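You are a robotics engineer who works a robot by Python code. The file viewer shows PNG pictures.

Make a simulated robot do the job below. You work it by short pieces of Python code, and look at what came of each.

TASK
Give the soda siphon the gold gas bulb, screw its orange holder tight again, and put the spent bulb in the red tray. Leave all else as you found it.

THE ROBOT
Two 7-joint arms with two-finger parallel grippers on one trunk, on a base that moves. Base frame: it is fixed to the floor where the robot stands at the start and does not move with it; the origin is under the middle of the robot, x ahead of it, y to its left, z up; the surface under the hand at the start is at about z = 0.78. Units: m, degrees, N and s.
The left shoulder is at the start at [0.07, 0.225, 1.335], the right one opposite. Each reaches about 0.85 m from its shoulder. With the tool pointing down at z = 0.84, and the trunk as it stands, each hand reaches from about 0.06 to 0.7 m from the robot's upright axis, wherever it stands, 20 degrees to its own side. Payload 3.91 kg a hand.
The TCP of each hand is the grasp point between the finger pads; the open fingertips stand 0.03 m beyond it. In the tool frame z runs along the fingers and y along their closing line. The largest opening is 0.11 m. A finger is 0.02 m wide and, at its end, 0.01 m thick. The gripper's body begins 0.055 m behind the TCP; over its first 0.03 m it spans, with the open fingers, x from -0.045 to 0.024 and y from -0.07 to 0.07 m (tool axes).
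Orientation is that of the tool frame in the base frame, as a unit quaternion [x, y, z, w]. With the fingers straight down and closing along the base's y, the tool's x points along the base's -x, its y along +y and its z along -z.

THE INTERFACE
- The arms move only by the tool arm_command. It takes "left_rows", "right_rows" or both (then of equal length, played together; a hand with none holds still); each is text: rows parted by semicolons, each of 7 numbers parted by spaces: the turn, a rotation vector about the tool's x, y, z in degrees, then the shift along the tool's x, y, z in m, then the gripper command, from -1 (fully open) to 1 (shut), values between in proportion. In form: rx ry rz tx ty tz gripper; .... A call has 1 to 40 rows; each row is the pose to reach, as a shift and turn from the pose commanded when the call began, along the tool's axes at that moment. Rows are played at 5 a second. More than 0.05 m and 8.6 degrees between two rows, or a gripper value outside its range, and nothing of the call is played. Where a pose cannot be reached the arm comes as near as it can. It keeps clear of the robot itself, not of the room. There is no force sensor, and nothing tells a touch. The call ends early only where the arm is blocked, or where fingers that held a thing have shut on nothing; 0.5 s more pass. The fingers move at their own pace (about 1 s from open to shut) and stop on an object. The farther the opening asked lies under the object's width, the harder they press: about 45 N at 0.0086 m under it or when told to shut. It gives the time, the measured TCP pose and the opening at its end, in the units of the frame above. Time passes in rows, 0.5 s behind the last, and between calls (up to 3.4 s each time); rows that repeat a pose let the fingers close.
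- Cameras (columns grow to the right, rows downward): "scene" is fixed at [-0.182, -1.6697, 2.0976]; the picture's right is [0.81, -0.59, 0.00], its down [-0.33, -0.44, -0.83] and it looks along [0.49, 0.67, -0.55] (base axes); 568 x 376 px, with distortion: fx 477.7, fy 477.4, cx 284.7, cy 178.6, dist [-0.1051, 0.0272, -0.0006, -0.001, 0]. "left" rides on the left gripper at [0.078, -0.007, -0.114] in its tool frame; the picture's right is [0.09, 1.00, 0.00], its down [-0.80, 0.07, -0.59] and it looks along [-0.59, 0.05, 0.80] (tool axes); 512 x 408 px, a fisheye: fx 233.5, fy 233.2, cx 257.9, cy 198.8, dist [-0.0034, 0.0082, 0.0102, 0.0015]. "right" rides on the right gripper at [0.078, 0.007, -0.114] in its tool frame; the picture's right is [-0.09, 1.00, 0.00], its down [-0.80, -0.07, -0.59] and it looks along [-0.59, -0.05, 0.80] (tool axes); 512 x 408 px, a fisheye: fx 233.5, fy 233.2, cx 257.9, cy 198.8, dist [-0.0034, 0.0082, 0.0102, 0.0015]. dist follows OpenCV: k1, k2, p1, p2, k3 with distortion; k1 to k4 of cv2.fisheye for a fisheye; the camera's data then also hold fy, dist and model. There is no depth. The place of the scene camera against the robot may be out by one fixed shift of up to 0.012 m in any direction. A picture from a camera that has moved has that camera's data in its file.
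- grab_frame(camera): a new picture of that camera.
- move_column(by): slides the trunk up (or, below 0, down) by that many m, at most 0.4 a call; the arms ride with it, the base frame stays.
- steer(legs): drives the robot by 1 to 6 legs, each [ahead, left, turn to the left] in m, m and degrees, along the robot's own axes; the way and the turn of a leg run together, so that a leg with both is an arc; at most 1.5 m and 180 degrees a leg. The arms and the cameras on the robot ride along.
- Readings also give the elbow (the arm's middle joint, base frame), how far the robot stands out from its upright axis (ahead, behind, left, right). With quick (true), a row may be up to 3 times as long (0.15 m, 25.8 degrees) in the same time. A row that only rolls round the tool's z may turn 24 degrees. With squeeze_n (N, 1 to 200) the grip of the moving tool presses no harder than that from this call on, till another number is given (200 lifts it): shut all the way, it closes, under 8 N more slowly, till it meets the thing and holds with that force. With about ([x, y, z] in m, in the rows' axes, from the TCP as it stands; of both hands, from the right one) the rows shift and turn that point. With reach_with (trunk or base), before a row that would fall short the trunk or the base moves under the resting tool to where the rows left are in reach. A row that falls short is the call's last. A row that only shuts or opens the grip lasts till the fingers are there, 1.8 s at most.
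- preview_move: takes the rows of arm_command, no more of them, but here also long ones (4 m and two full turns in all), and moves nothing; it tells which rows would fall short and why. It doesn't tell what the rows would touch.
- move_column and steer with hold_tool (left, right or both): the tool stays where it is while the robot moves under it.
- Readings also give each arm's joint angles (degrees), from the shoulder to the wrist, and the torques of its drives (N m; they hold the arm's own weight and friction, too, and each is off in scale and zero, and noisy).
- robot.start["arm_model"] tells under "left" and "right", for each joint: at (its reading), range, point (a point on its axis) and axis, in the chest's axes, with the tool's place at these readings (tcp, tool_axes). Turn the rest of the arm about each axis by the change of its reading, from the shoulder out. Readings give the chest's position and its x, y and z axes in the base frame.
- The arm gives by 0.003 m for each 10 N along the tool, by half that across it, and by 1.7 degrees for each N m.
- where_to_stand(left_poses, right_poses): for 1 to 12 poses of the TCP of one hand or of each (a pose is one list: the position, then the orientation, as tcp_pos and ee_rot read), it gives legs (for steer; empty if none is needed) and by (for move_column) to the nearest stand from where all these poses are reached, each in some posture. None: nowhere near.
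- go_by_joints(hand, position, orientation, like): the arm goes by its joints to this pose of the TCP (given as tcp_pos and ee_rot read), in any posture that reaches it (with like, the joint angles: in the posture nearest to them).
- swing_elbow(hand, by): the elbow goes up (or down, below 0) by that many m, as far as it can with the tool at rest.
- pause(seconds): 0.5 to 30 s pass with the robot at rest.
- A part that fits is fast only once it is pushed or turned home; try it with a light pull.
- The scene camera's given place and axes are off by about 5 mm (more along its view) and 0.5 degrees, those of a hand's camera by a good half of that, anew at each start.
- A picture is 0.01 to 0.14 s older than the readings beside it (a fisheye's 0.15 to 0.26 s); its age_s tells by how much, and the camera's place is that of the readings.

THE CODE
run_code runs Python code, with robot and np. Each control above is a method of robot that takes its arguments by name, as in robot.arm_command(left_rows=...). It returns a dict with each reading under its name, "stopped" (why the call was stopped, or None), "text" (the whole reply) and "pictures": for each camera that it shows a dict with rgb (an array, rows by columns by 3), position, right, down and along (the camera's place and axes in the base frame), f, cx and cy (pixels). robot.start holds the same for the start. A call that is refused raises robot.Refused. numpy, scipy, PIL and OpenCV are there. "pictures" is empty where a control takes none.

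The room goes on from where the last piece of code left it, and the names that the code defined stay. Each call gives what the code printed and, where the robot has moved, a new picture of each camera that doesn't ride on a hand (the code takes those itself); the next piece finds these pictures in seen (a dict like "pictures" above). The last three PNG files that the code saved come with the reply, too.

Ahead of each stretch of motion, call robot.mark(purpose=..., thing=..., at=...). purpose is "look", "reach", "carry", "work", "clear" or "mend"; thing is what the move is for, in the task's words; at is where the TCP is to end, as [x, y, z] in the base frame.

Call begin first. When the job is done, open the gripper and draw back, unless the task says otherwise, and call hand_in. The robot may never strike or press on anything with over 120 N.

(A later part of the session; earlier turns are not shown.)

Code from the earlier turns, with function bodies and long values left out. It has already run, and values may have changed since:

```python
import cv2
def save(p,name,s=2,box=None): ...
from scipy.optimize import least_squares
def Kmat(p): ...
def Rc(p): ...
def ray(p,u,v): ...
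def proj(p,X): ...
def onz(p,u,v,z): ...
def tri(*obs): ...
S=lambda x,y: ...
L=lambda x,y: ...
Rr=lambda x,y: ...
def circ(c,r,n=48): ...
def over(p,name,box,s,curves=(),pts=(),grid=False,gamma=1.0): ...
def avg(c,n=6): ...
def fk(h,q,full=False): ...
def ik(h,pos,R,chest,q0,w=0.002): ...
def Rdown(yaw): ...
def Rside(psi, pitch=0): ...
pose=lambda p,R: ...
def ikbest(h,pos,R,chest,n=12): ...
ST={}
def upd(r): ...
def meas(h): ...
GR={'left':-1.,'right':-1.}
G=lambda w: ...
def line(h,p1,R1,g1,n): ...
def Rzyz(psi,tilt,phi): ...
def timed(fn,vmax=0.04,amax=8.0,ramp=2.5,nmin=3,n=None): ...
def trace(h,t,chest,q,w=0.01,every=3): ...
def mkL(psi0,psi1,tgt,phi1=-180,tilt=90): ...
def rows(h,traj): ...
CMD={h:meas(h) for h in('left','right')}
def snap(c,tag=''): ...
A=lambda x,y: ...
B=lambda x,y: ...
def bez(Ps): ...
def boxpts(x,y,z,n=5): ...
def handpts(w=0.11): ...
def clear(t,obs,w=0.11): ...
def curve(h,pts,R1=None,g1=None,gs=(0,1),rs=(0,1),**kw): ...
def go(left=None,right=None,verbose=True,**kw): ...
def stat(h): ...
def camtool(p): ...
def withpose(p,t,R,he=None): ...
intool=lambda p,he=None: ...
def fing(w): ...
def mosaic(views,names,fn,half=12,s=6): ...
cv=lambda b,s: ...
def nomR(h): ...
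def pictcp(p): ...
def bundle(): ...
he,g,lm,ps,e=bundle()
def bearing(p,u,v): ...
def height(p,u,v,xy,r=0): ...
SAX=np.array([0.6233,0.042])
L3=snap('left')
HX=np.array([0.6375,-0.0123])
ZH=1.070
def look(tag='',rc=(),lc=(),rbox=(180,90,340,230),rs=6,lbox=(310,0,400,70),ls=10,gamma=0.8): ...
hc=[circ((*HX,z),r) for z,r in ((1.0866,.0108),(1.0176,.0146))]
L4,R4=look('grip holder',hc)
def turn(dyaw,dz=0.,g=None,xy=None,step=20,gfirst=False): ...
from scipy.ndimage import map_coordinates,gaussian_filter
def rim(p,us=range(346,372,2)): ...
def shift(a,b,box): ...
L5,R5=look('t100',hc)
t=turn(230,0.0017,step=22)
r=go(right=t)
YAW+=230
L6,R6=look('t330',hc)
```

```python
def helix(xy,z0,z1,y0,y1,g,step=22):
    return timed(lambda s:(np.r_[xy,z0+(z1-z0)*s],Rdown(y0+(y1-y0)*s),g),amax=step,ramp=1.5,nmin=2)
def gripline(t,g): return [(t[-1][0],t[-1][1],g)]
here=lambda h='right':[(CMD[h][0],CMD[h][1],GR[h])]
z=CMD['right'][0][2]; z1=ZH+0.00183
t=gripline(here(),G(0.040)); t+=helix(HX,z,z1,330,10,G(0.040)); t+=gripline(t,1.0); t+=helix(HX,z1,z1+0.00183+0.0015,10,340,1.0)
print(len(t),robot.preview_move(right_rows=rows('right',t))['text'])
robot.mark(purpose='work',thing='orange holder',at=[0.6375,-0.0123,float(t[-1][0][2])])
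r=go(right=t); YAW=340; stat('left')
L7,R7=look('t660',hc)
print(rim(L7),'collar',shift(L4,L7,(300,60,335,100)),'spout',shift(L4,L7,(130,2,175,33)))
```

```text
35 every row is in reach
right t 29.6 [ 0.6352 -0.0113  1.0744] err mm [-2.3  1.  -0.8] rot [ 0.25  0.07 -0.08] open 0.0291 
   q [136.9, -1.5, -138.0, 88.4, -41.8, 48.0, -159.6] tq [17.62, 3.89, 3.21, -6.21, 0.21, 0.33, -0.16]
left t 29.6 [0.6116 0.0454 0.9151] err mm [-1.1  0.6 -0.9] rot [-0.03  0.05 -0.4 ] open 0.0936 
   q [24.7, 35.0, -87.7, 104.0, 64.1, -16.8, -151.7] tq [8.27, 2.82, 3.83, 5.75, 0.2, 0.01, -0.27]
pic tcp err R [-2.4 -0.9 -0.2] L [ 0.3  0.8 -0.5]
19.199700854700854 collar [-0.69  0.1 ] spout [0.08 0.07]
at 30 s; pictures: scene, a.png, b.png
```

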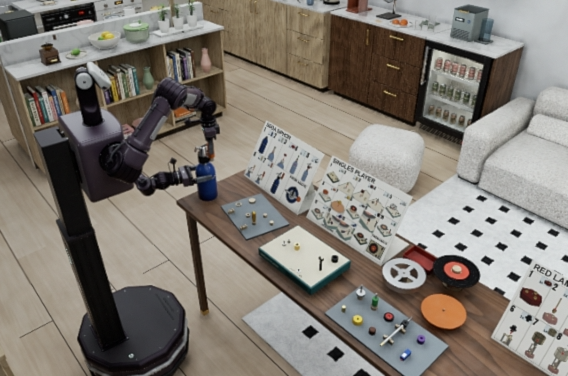

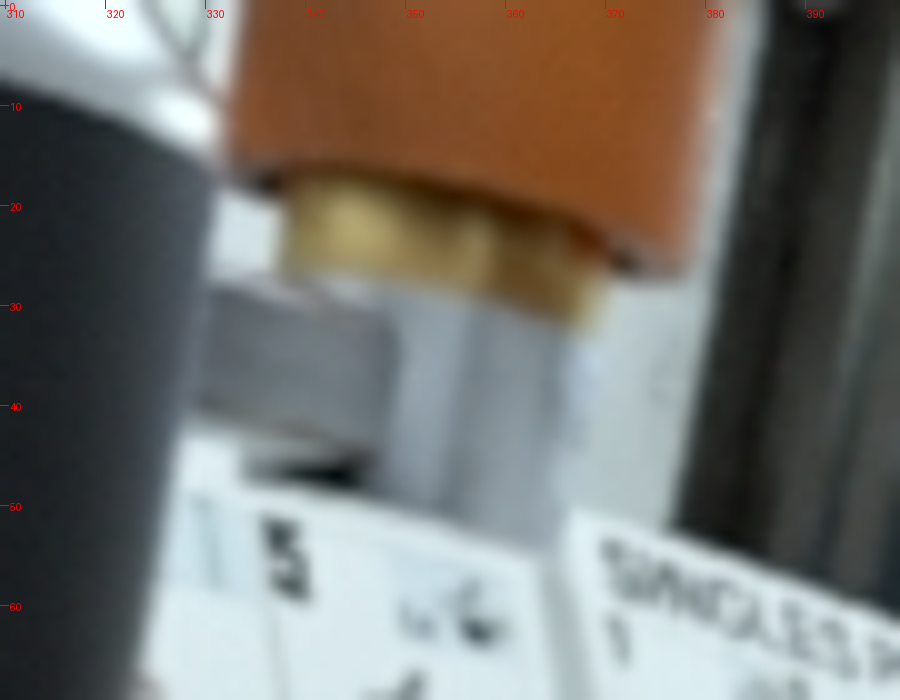

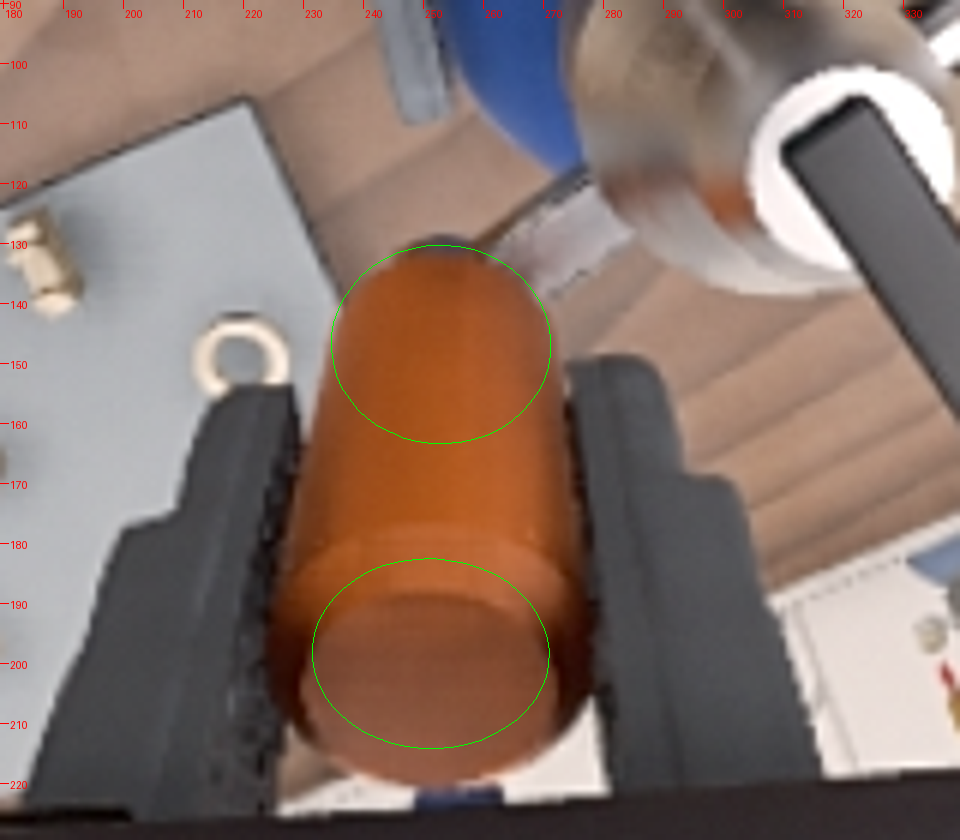

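```python
def unstroke(k):
    z1=ZH+0.00183*k
    t=[(np.r_[HX,z1],Rdown(340),G(0.040))]; t+=helix(HX,z1,z1,340,10,G(0.040)); t+=gripline(t,1.0); t+=helix(HX,z1,z1+0.00183+0.0015,10,340,1.0)
    print(len(t),robot.preview_move(right_rows=rows('right',t))['text'])
    robot.mark(purpose='work',thing='orange holder',at=[0.6375,-0.0123,float(t[-1][0][2])])
    r=go(right=t); stat('left')
unstroke(2)
L8,R8=look('t990',hc)
print(rim(L8),'collar',shift(L4,L8,(300,60,335,100)),'spout',shift(L4,L8,(130,2,175,33)))
```

```text
36 every row is in reach
right t 37.9 [ 0.6354 -0.0133  1.0766] err mm [-2.1 -1.  -0.4] rot [ 0.09 -0.13  0.15] open 0.0288 
   q [137.8, -1.8, -138.6, 88.8, -40.5, 48.3, -158.5] tq [17.8, 3.19, 3.12, -6.07, 0.25, 0.3, -0.12]
left t 37.9 [0.6118 0.0453 0.9151] err mm [-0.9  0.5 -0.9] rot [ 0.3  -0.03 -0.41] open 0.0936 
   q [24.7, 35.0, -87.6, 104.1, 64.1, -17.0, -151.8] tq [6.98, 2.08, 3.72, 5.43, 0.39, 0.2, -0.3]
pic tcp err R [-1.9  0.6 -0.8] L [ 0.5  0.8 -0.6]
15.937698412698413 collar [-0.59  0.05] spout [0.12 0.03]
at 38 s; pictures: scene, a.png, b.png
```

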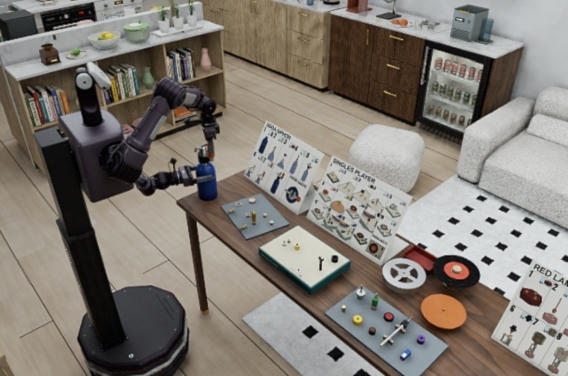

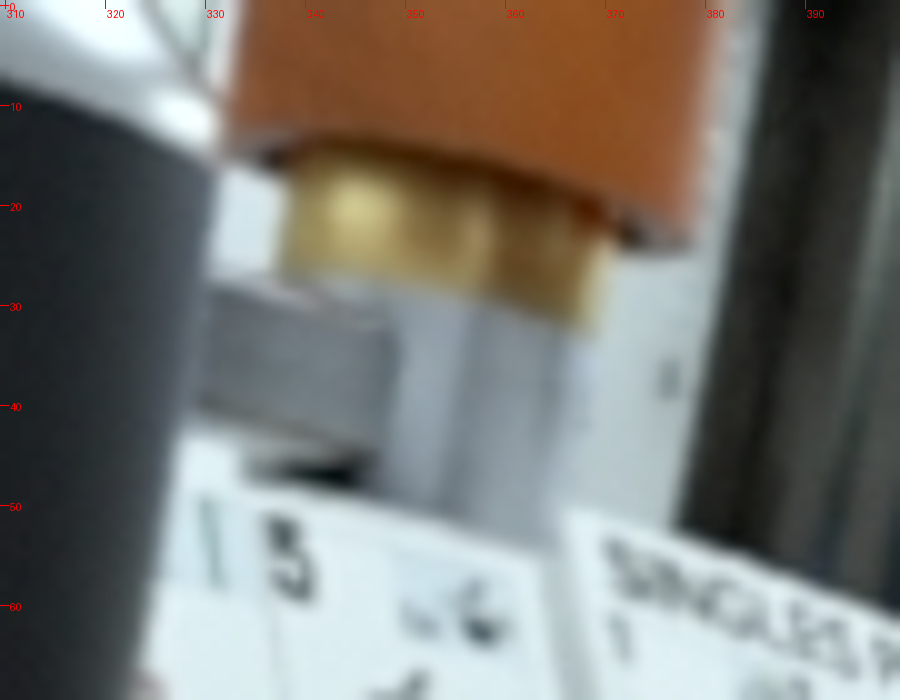

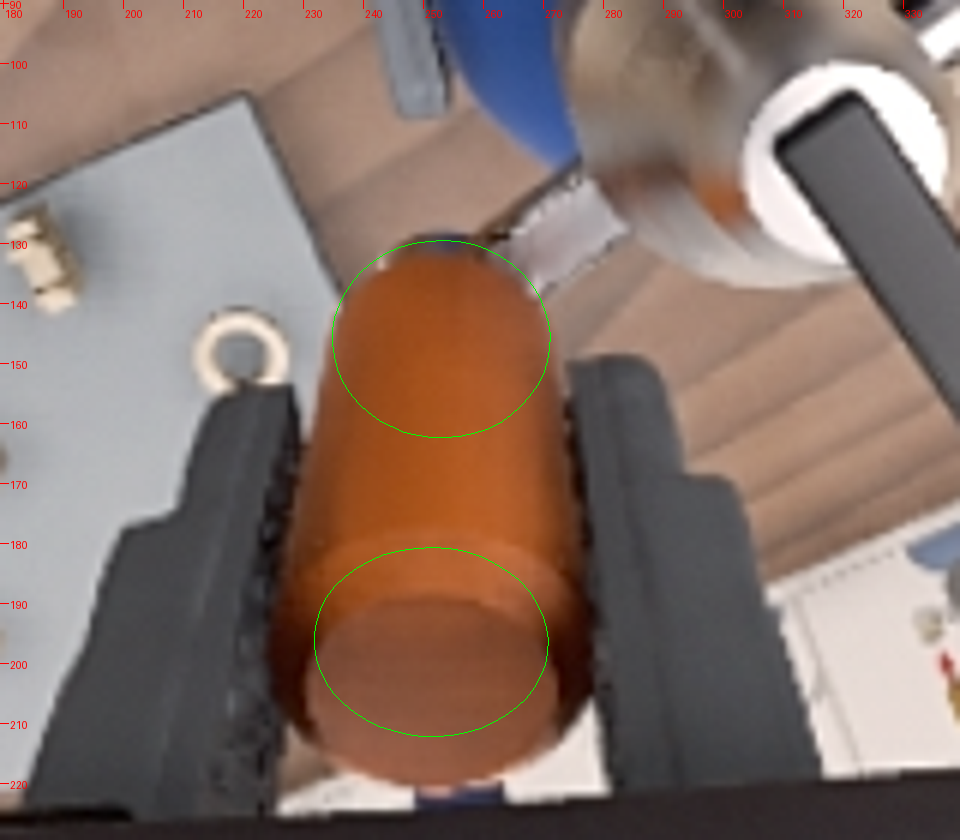

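```python
unstroke(3)
L9,R9=look('t1320',hc)
print(rim(L9),'collar',shift(L4,L9,(300,60,335,100)),'spout',shift(L4,L9,(130,2,175,33)))
for p in (L4,L6,L7,L8,L9): print(round(height(p,358,rim(p),(0.635,-0.0126),.0145),4))
```

```text
36 every row is in reach
right t 46.2 [ 0.635  -0.012   1.0788] err mm [-2.5  0.3 -0. ] rot [ 0.25  0.07 -0.3 ] open 0.0288 
   q [137.9, -1.9, -138.7, 88.4, -40.4, 49.0, -159.0] tq [16.46, 3.08, 2.03, -5.98, 0.02, 0.0, -0.09]
left t 46.2 [0.6118 0.045  0.915 ] err mm [-0.9  0.2 -1. ] rot [-0.03  0.05 -0.4 ] open 0.0936 
   q [24.7, 34.9, -87.7, 103.9, 64.0, -16.9, -151.7] tq [7.74, 1.57, 4.34, 5.49, 0.74, -0.06, -0.37]
pic tcp err R [-1.4 -0.3  0.4] L [ 0.5  0.4 -0.7]
14.657210012210014 collar [-0.77 -0.09] spout [ 0.21 -0.  ]
1.0176
1.0193
1.021
1.0229
1.0237
at 46 s; pictures: scene, a.png, b.png
```

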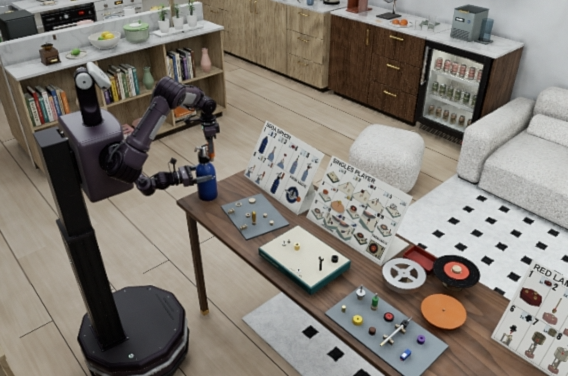

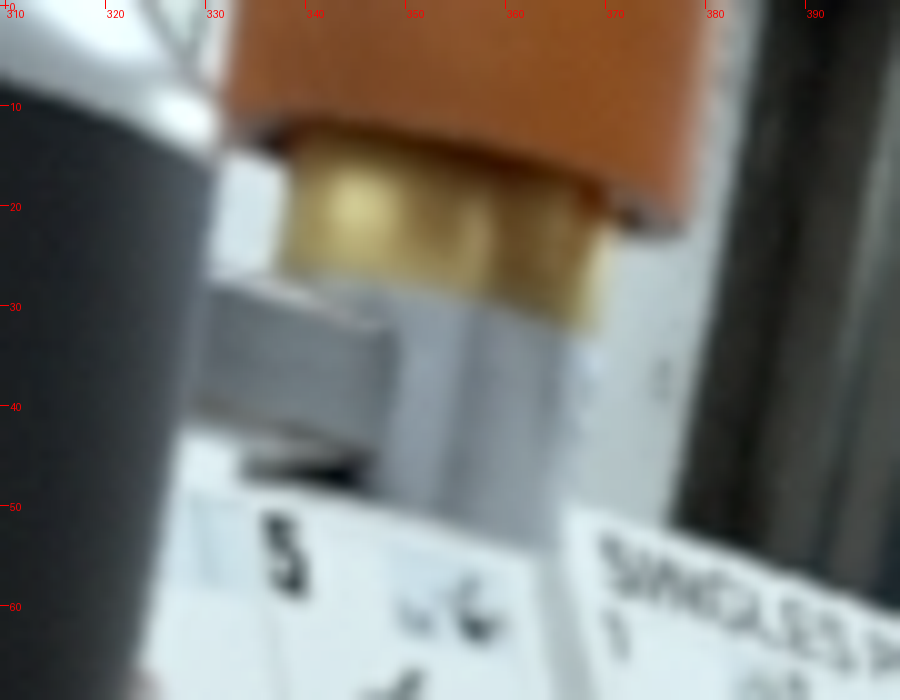

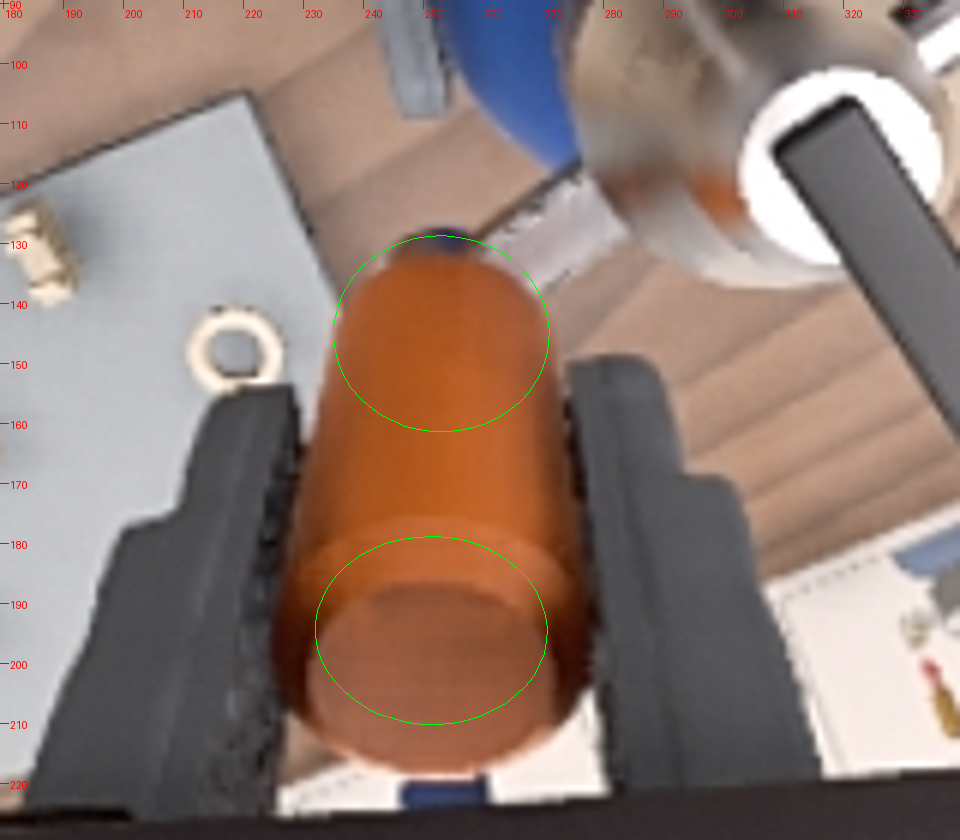

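```python
HP=np.array([0.755,-0.19])
robot.mark(purpose='carry',thing='orange holder',at=[0.755,-0.19,0.843])
p=CMD['right'][0]
r=go(right=[(p+[0,0,dz],Rdown(340),1.0) for dz in(0.002,0.004,0.006)])
L10,R10=look('lift6',hc); h=height(L10,358,rim(L10),(0.635,-0.0126),.0145); sh=shift(L4,L10,(300,60,335,100)); print(h,sh)
over(L10,'c.png',(310,0,400,70),10,grid=True,gamma=0.8)
if h>1.028 and abs(sh[1])<0.6:
    r=go(right=curve('right',[np.r_[HX,1.16]],vmax=0.018))
    L11,R11=look('lifted',rbox=(180,60,340,230))
```

```text
right t 47.0 [ 0.634  -0.0131  1.0859] err mm [-3.5 -0.8  1.1] rot [ 0.11 -0.02  0.04] open 0.0288 
   q [138.7, -1.7, -138.6, 88.6, -40.7, 49.6, -159.0] tq [16.0, 3.37, 1.98, -5.75, -0.16, 0.13, -0.08]
pic tcp err R [-3.1 -1.8 -0. ] L [ 0.5  0.4 -0.7]
1.0282165828056384 [-0.77 -0.1 ]
right t 48.7 [ 0.6345 -0.0128  1.1598] err mm [-3.  -0.5 -0.2] rot [ 0.23 -0.04  0.04] open 0.0288 
   q [146.3, -2.7, -138.9, 84.7, -42.9, 60.1, -161.9] tq [15.54, 3.84, 1.1, -6.47, -0.15, 0.18, -0.11]
pic tcp err R [-1.8 -0.1  0.7] L [ 0.5  0.4 -0.7]
at 49 s; pictures: scene, c.png, a.png, b.png
```

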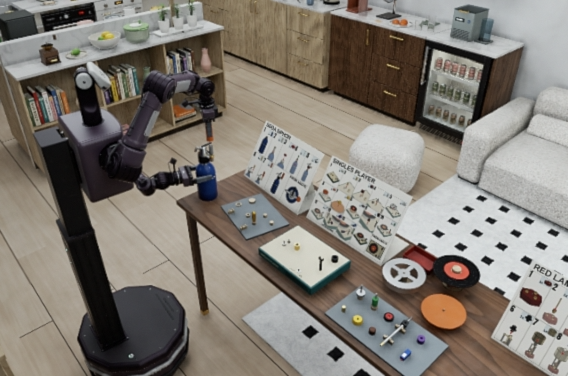

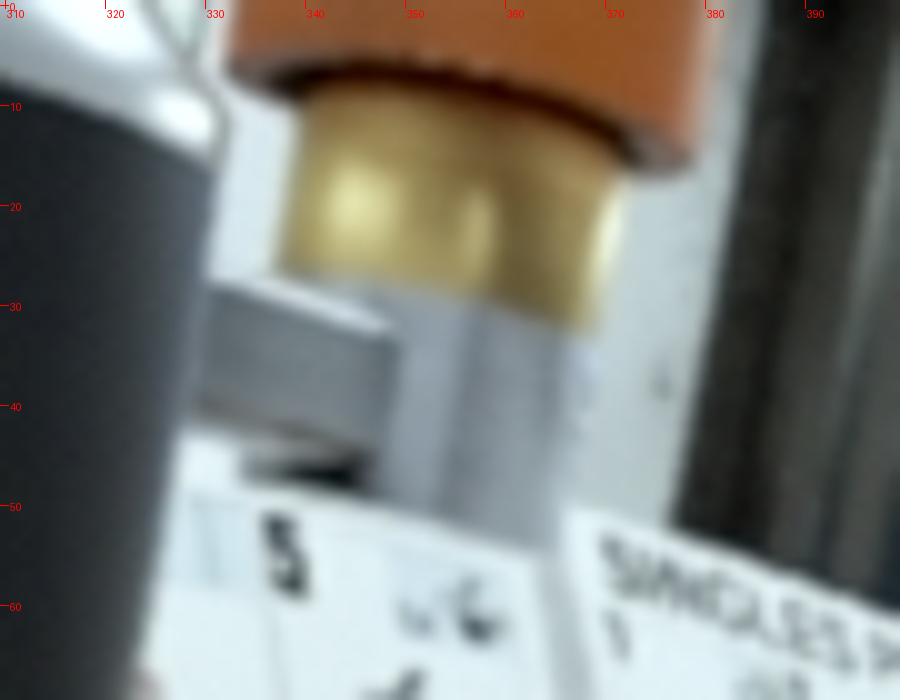

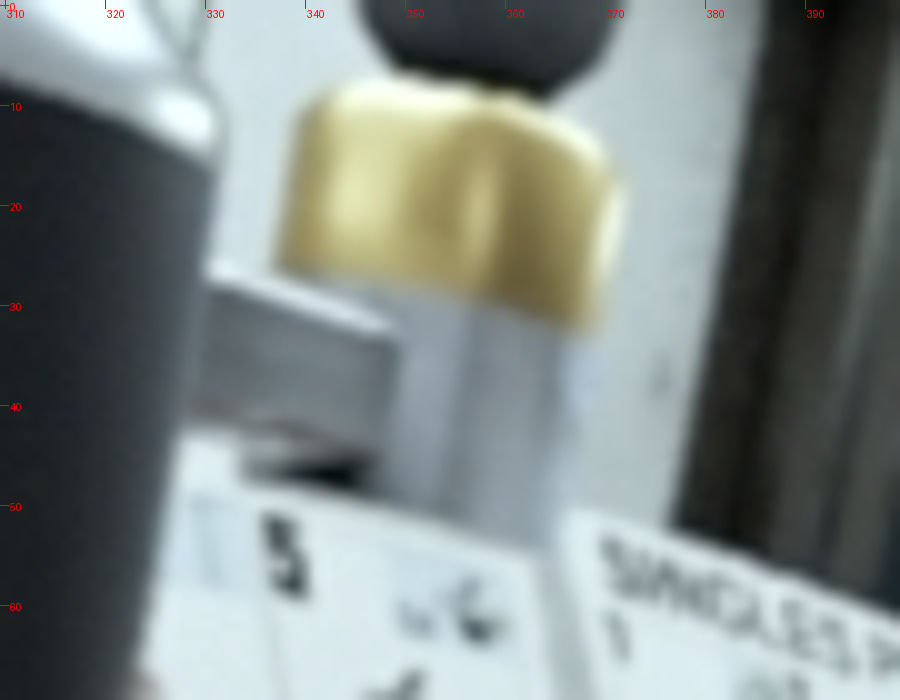

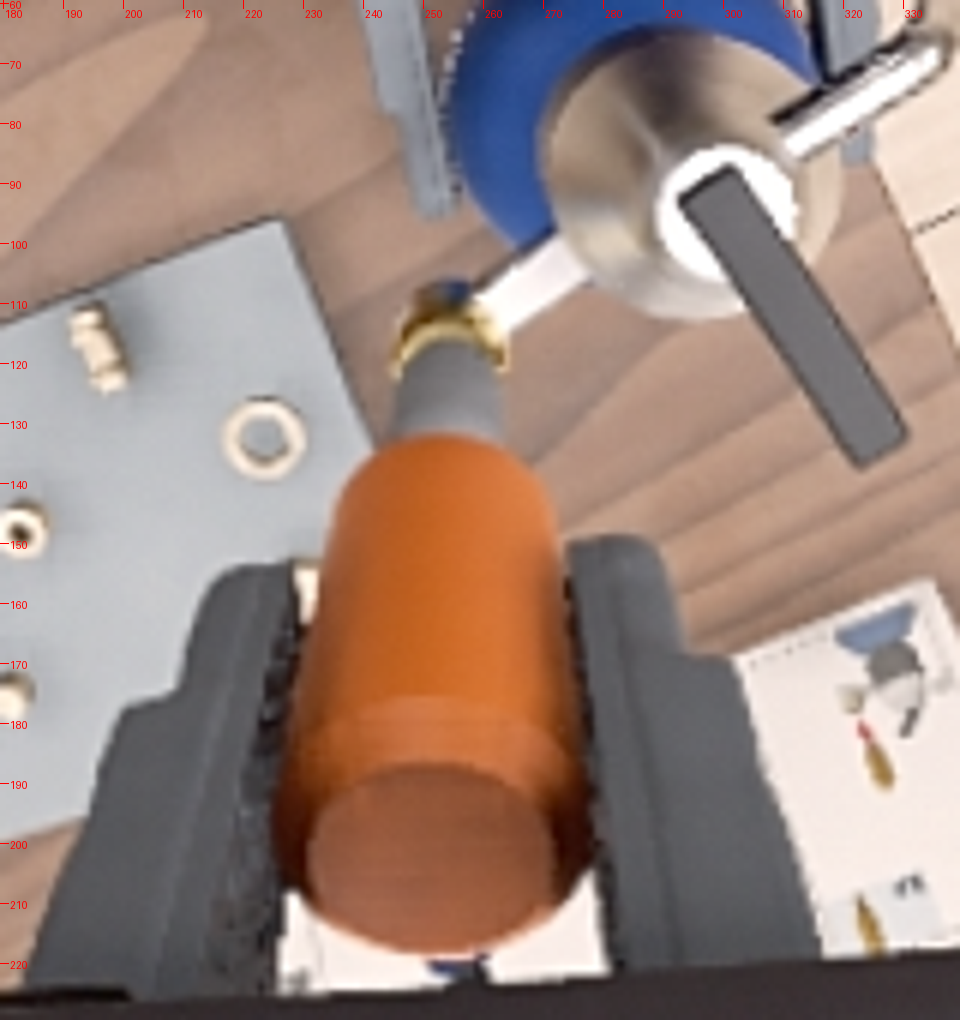

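```python
sx,sy=SAX
SIP=np.vstack([circ((sx,sy,z),.047,24) for z in np.arange(.78,.94,.01)]+[circ((sx,sy,z),.027,16) for z in np.arange(.95,1.02,.01)]+[circ((sx,sy,z),.013,16) for z in np.arange(1.02,1.051,.01)]+[np.linspace((sx,sy,1.05),(0.675,0.052,1.052),8)]+[circ((0.636,-0.012,z),.009,12) for z in np.arange(1.0,1.085,.01)])
def ycurve(pts,y1,g1=None,gs=(0,1),rs=(0,1),**kw):
    p0=CMD['right'][0]; b=bez([p0]+list(pts)); g0=GR['right']; g1=g0 if g1 is None else g1; y0=YAW
    cl=lambda s,a:float(np.clip((s-a[0])/(a[1]-a[0]),0,1)); sm=lambda x:x*x*(3-2*x)
    return timed(lambda s:(b(s),Rdown(y0+(y1-y0)*sm(cl(s,rs))),g0+(g1-g0)*cl(s,gs)),**kw)
ZP=0.8442
t=ycurve([(0.67,-0.10,1.17),np.r_[HP,1.12],np.r_[HP,0.98],np.r_[HP,ZP+0.006]],270,rs=(0.03,0.85))
t+=[(np.r_[HP,ZP+d],Rdown(270),1.0) for d in(0.002,0)]
print(len(t),clear(t,SIP,0.03)); pv=robot.preview_move(right_rows=rows('right',t))['text']; print(pv)
if 'every' in pv:
    r=go(right=t); YAW=270
    L12,R12=look('holder down',[circ((*HP,0.7895),.0146)],rbox=(100,60,420,240),rs=4)
```

```text
18 [0.051 0.051 0.057 0.077 0.098 0.119 0.123 0.112 0.099 0.093 0.096 0.105
 0.109 0.11  0.11  0.11  0.11  0.111]
every row is in reach
right t 52.3 [ 0.7528 -0.1904  0.8457] err mm [-2.2 -0.4  1.5] rot [ 0.    0.32 -0.16] open 0.0288 
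   q [89.9, 11.2, -128.7, 45.0, -60.0, 26.3, -139.2] tq [19.23, -1.22, 1.67, -2.83, 0.04, -0.2, -0.08]
pic tcp err R [-0.6 -1.1  2. ] L [-0.2 -0.8 -1.3]
at 52 s; pictures: scene, a.png, b.png
```

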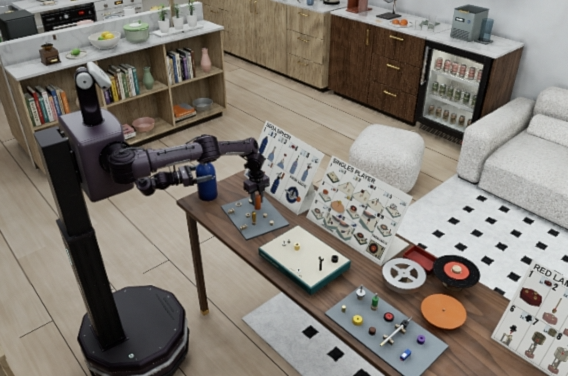

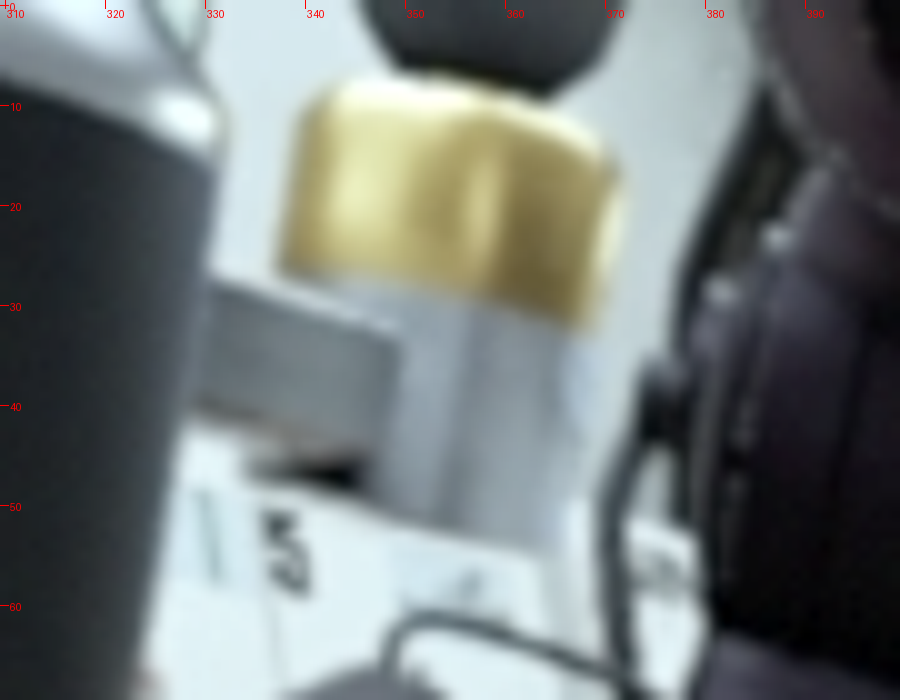

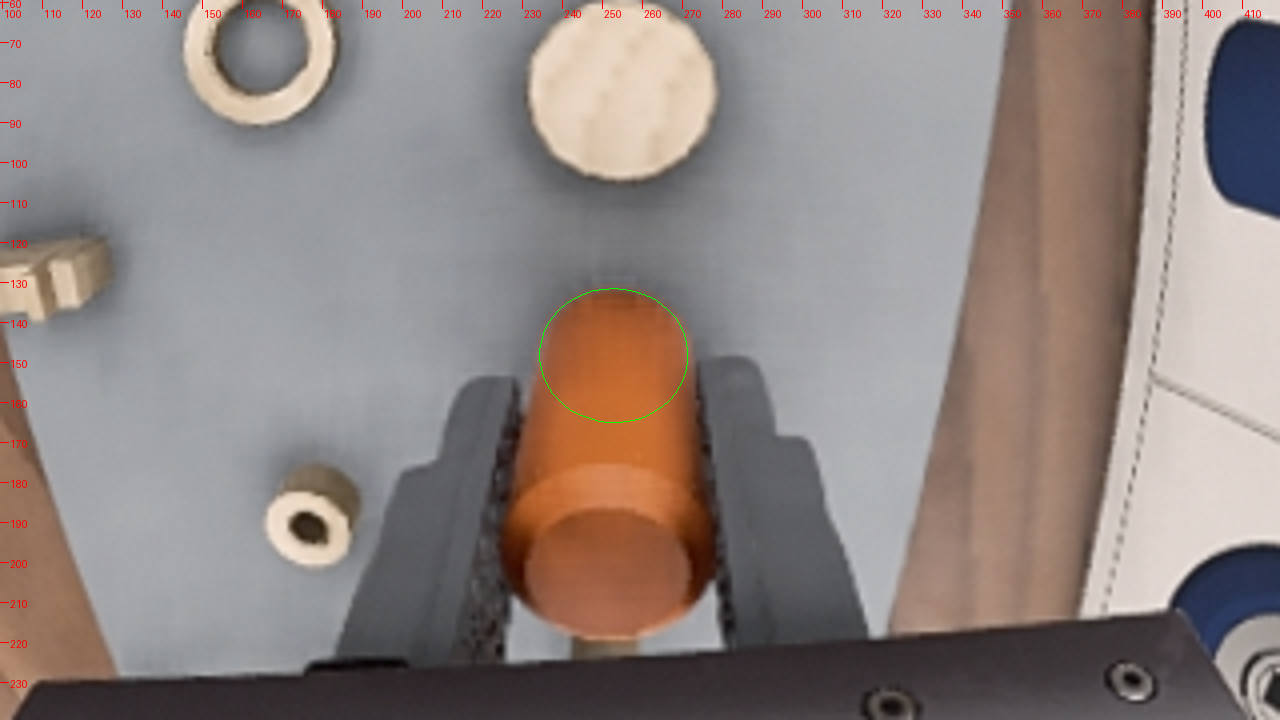

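```python
print(ST['right_elbow'],ST['chest position'])
over(L12,'a.png',(240,0,512,260),4,[circ((0.7528,-0.1904,0.7895),.0146)],grid=True)
over(R12,'b.png',(150,165,205,215),16,[circ(lm['ring']+[0.0024,0.0005,0],.0095),circ(lm['ring']+[0.0024,0.0005,0],.0045)],grid=True)
print(onz(R12,*cv((100,60),4)(308,526),0.8023))
print('inlet top',height(L11,358,8.5,(0.635,-0.0126),.008),'brass bottom',height(L11,355,28.5,(0.635,-0.0126),.01))
```

```text
[0.4864, -0.2677, 1.2225] [0.123, 0.0004, 1.2362]
[ 0.6878 -0.2152  0.8023]
inlet top 1.0289079557752088 brass bottom 1.015767438794105
at 52 s; pictures: a.png, b.png
```

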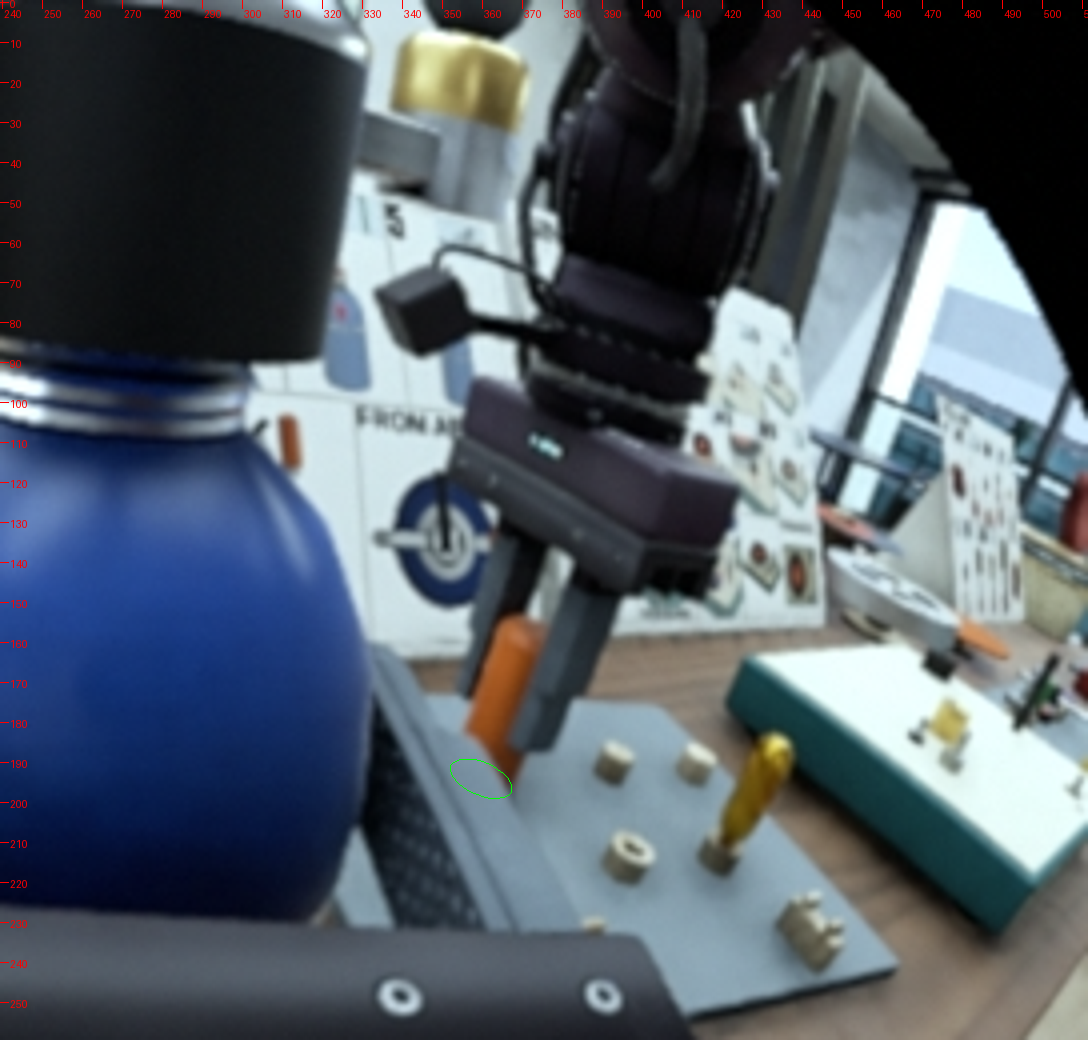

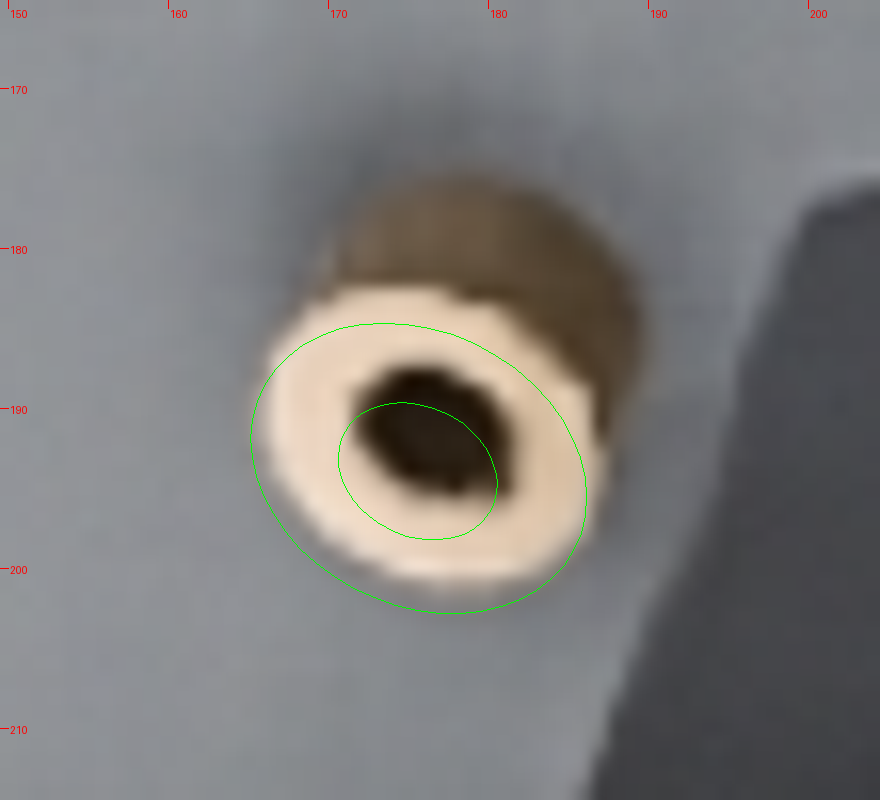

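```python
def chain(segs,yaws=None,g1=None,gs=(0,1),**kw):
    """several bezier pieces as one flowing path"""
    p=CMD['right'][0]; bs=[]
    for s_ in segs: bs.append(bez([p]+list(s_))); p=np.array(s_[-1],float)
    ys=[YAW]+list(yaws or [YAW]*len(segs)); g0=GR['right']; g1=g0 if g1 is None else g1
    def fn(s):
        x=s*len(bs); i=min(int(x),len(bs)-1); u=x-i
        return bs[i](u),Rdown(ys[i]+(ys[i+1]-ys[i])*u*u*(3-2*u)),g0+(g1-g0)*float(np.clip((s-gs[0])/(gs[1]-gs[0]),0,1))
    return timed(fn,**kw)
ZB=1.075
robot.mark(purpose='clear',thing='orange holder',at=[0.755,-0.19,ZP])
r=go(right=gripline(here(),G(0.042)))
L13,R13=look('holder released')
robot.mark(purpose='reach',thing='spent bulb',at=[0.6375,-0.0123,ZB])
t=chain([[np.r_[HP,0.90]],[np.r_[HP,1.10],np.r_[HX,1.22],np.r_[HX,1.12]],[np.r_[HX,ZB]]],ramp=3.5)
print(len(t),clear(t,SIP,0.042)); pv=robot.preview_move(right_rows=rows('right',t))['text']; print(pv)
if 'every' in pv:
    r=go(right=t)
    bc=lambda xy,zt:[circ((*xy,zt-0.009),.009),circ((*xy,zt-0.047),.009)]
    L14,R14=look('at spent bulb',bc(HX,1.084)+[circ((*HX,1.027),.0103)],rbox=(200,110,310,230),rs=8)
    over(R13,'c.png',(180,90,340,230),5)
```

```text
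right t 53.9 [ 0.7519 -0.1899  0.8442] err mm [-3.1  0.1  0. ] rot [ 0.    0.16 -0.16] open 0.0419 
   q [89.7, 11.1, -128.8, 44.8, -59.9, 26.2, -139.1] tq [21.58, -1.46, 2.43, -3.29, -0.15, 0.14, -0.14]
pic tcp err R [-1.4 -1.4  0.3] L [-0.2 -0.8 -1.2]
16 [0.11  0.11  0.11  0.108 0.101 0.093 0.094 0.102 0.09  0.065 0.051 0.045
 0.019 0.011 0.011 0.012]
every row is in reach
right t 58.3 [ 0.6354 -0.012   1.0748] err mm [-2.1  0.3 -0.2] rot [-0.08  0.08 -0.  ] open 0.0419 
   q [125.3, 5.5, -120.7, 83.3, -67.5, 37.7, -104.3] tq [16.95, 1.87, 3.85, -4.42, -0.05, 0.18, -0.12]
pic tcp err R [-1.3 -0.   1. ] L [ 0.8 -0.6 -0.9]
at 58 s; pictures: scene, a.png, b.png, c.png
```

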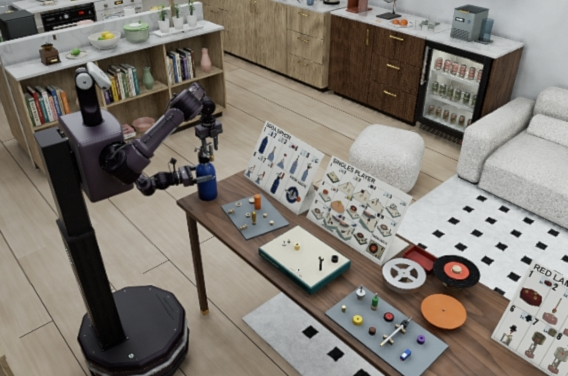

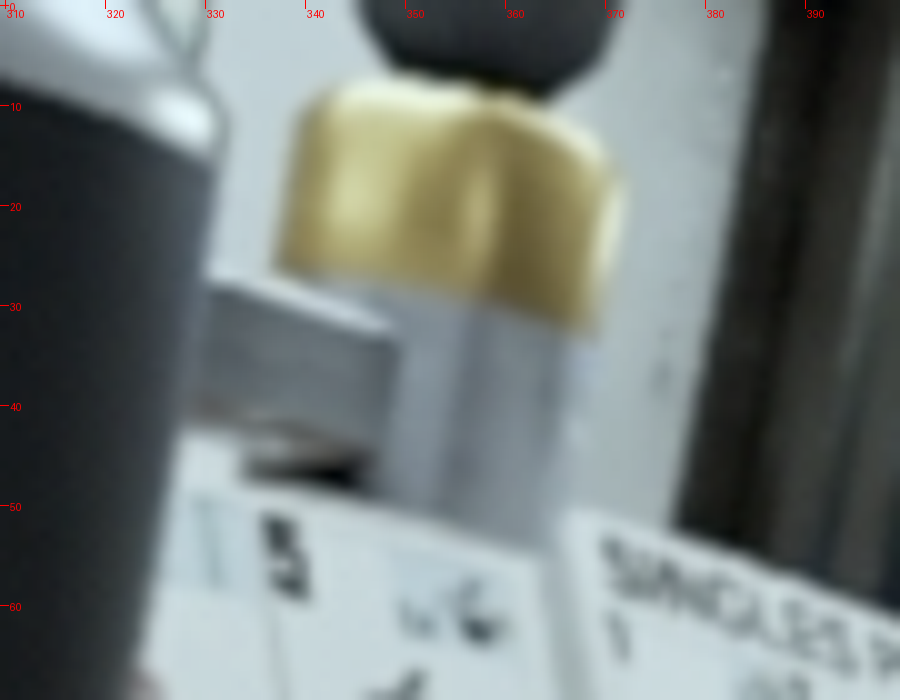

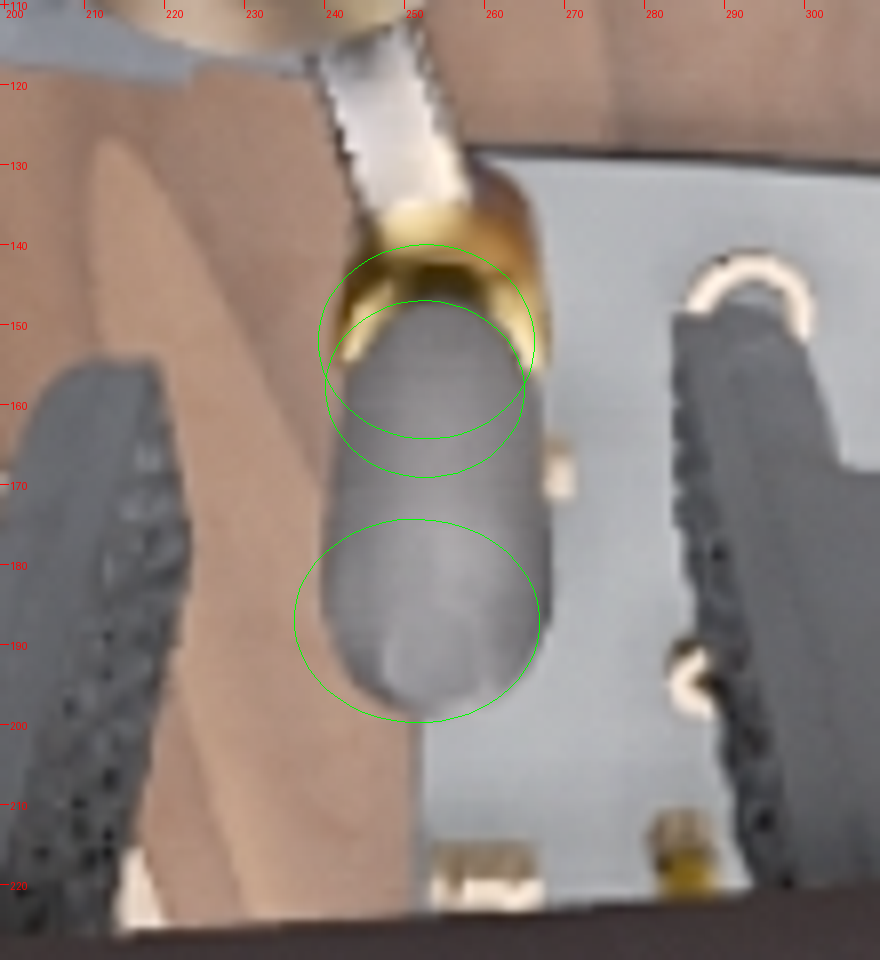

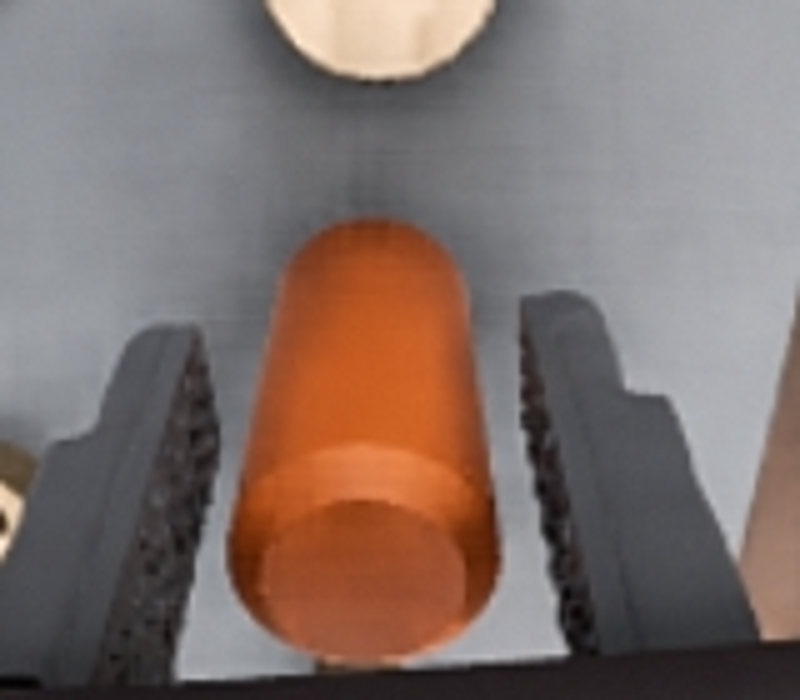

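```python
BX=HX+[0.0011,0]
r=go(right=[(np.r_[BX,ZB],Rdown(270),G(0.03)),(np.r_[BX,ZB],Rdown(270),1.0)],squeeze_n=30)
L15,R15=look('spent gripped',bc(BX,1.083)+[circ((*BX,1.027),.0103)],rbox=(200,110,310,230),rs=8)
```

```text
right t 59.7 [ 0.6354 -0.0119  1.076 ] err mm [-3.2  0.4  1. ] rot [ 0.08 -0.08 -0.32] open 0.0168 
   q [125.3, 5.2, -121.0, 82.7, -67.6, 38.1, -104.7] tq [16.67, 1.15, 4.25, -3.73, 0.03, 0.07, -0.08]
pic tcp err R [-1.1 -0.3  0.6] L [ 0.9 -0.5 -0.9]
at 60 s; pictures: scene, a.png, b.png
```

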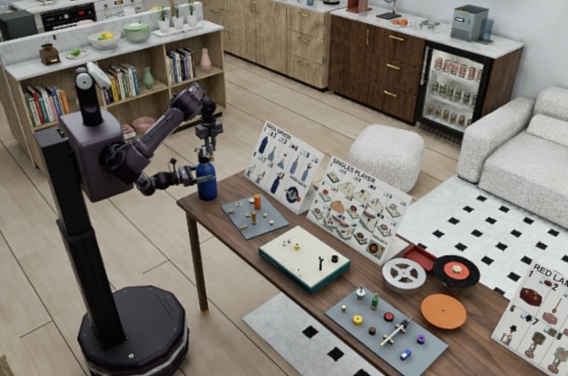

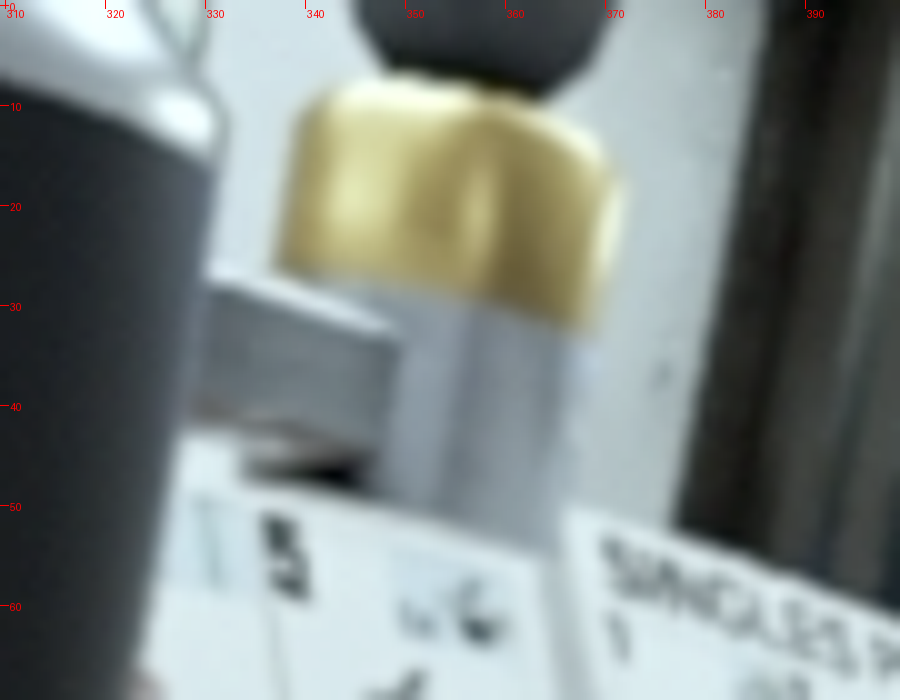

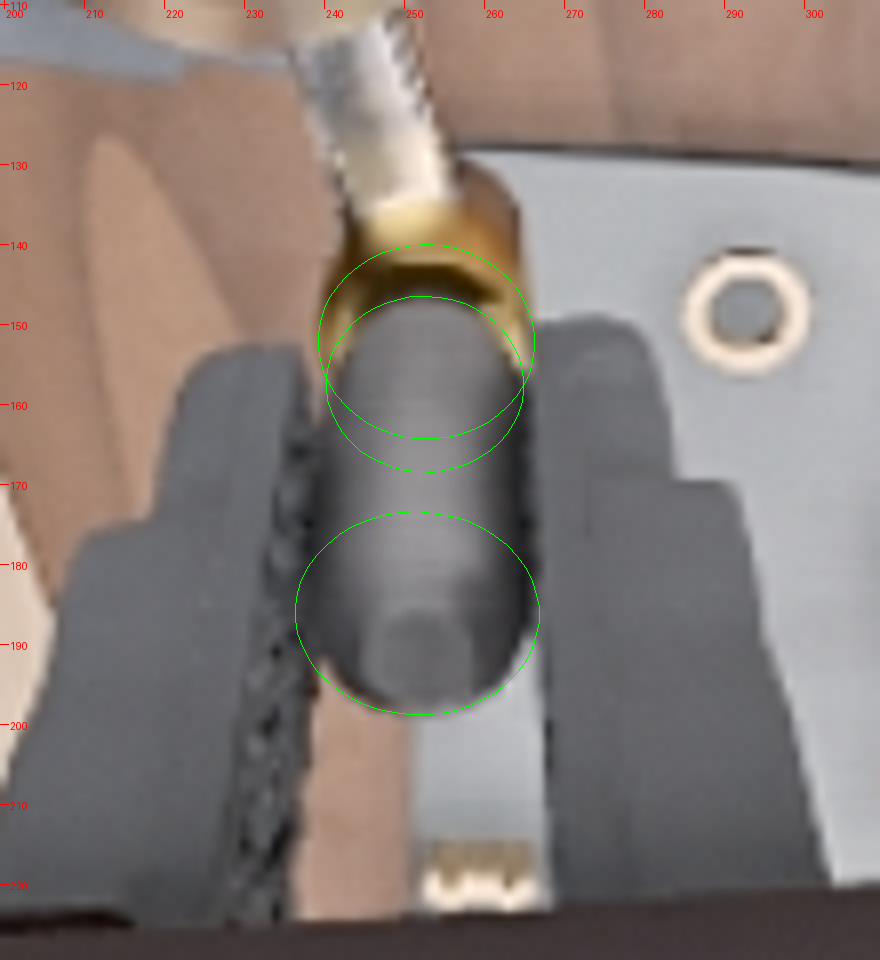

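```python
RING=np.array([0.6874,-0.2162])
robot.mark(purpose='carry',thing='spent bulb',at=[0.6874,-0.2162,0.848])
r=go(right=[(np.r_[BX,ZB+d],Rdown(270),1.0) for d in(0.002,0.006,0.011,0.015)]); stat('left')
L16,R16=look('spent lifted',[circ((*BX,1.029),.008)],rbox=(200,100,310,220),rs=8)
```

```text
right t 61.0 [ 0.6355 -0.0131  1.0896] err mm [-3.1 -0.8 -0.4] rot [ 0.16 -0.16 -0.32] open 0.0164 
   q [126.8, 5.0, -120.7, 82.2, -68.8, 39.8, -105.5] tq [17.19, 1.5, 3.9, -4.26, -0.16, 0.15, -0.13]
left t 61.0 [0.6118 0.045  0.915 ] err mm [-0.9  0.2 -1. ] rot [ 0.05  0.04 -0.32] open 0.0936 
   q [24.7, 34.9, -87.7, 104.0, 64.1, -16.9, -151.9] tq [7.52, 2.41, 4.7, 5.84, 0.61, 0.21, -0.24]
pic tcp err R [-2.8  0.4  1.2] L [ 0.8 -0.5 -0.8]
at 61 s; pictures: scene, a.png, b.png
```

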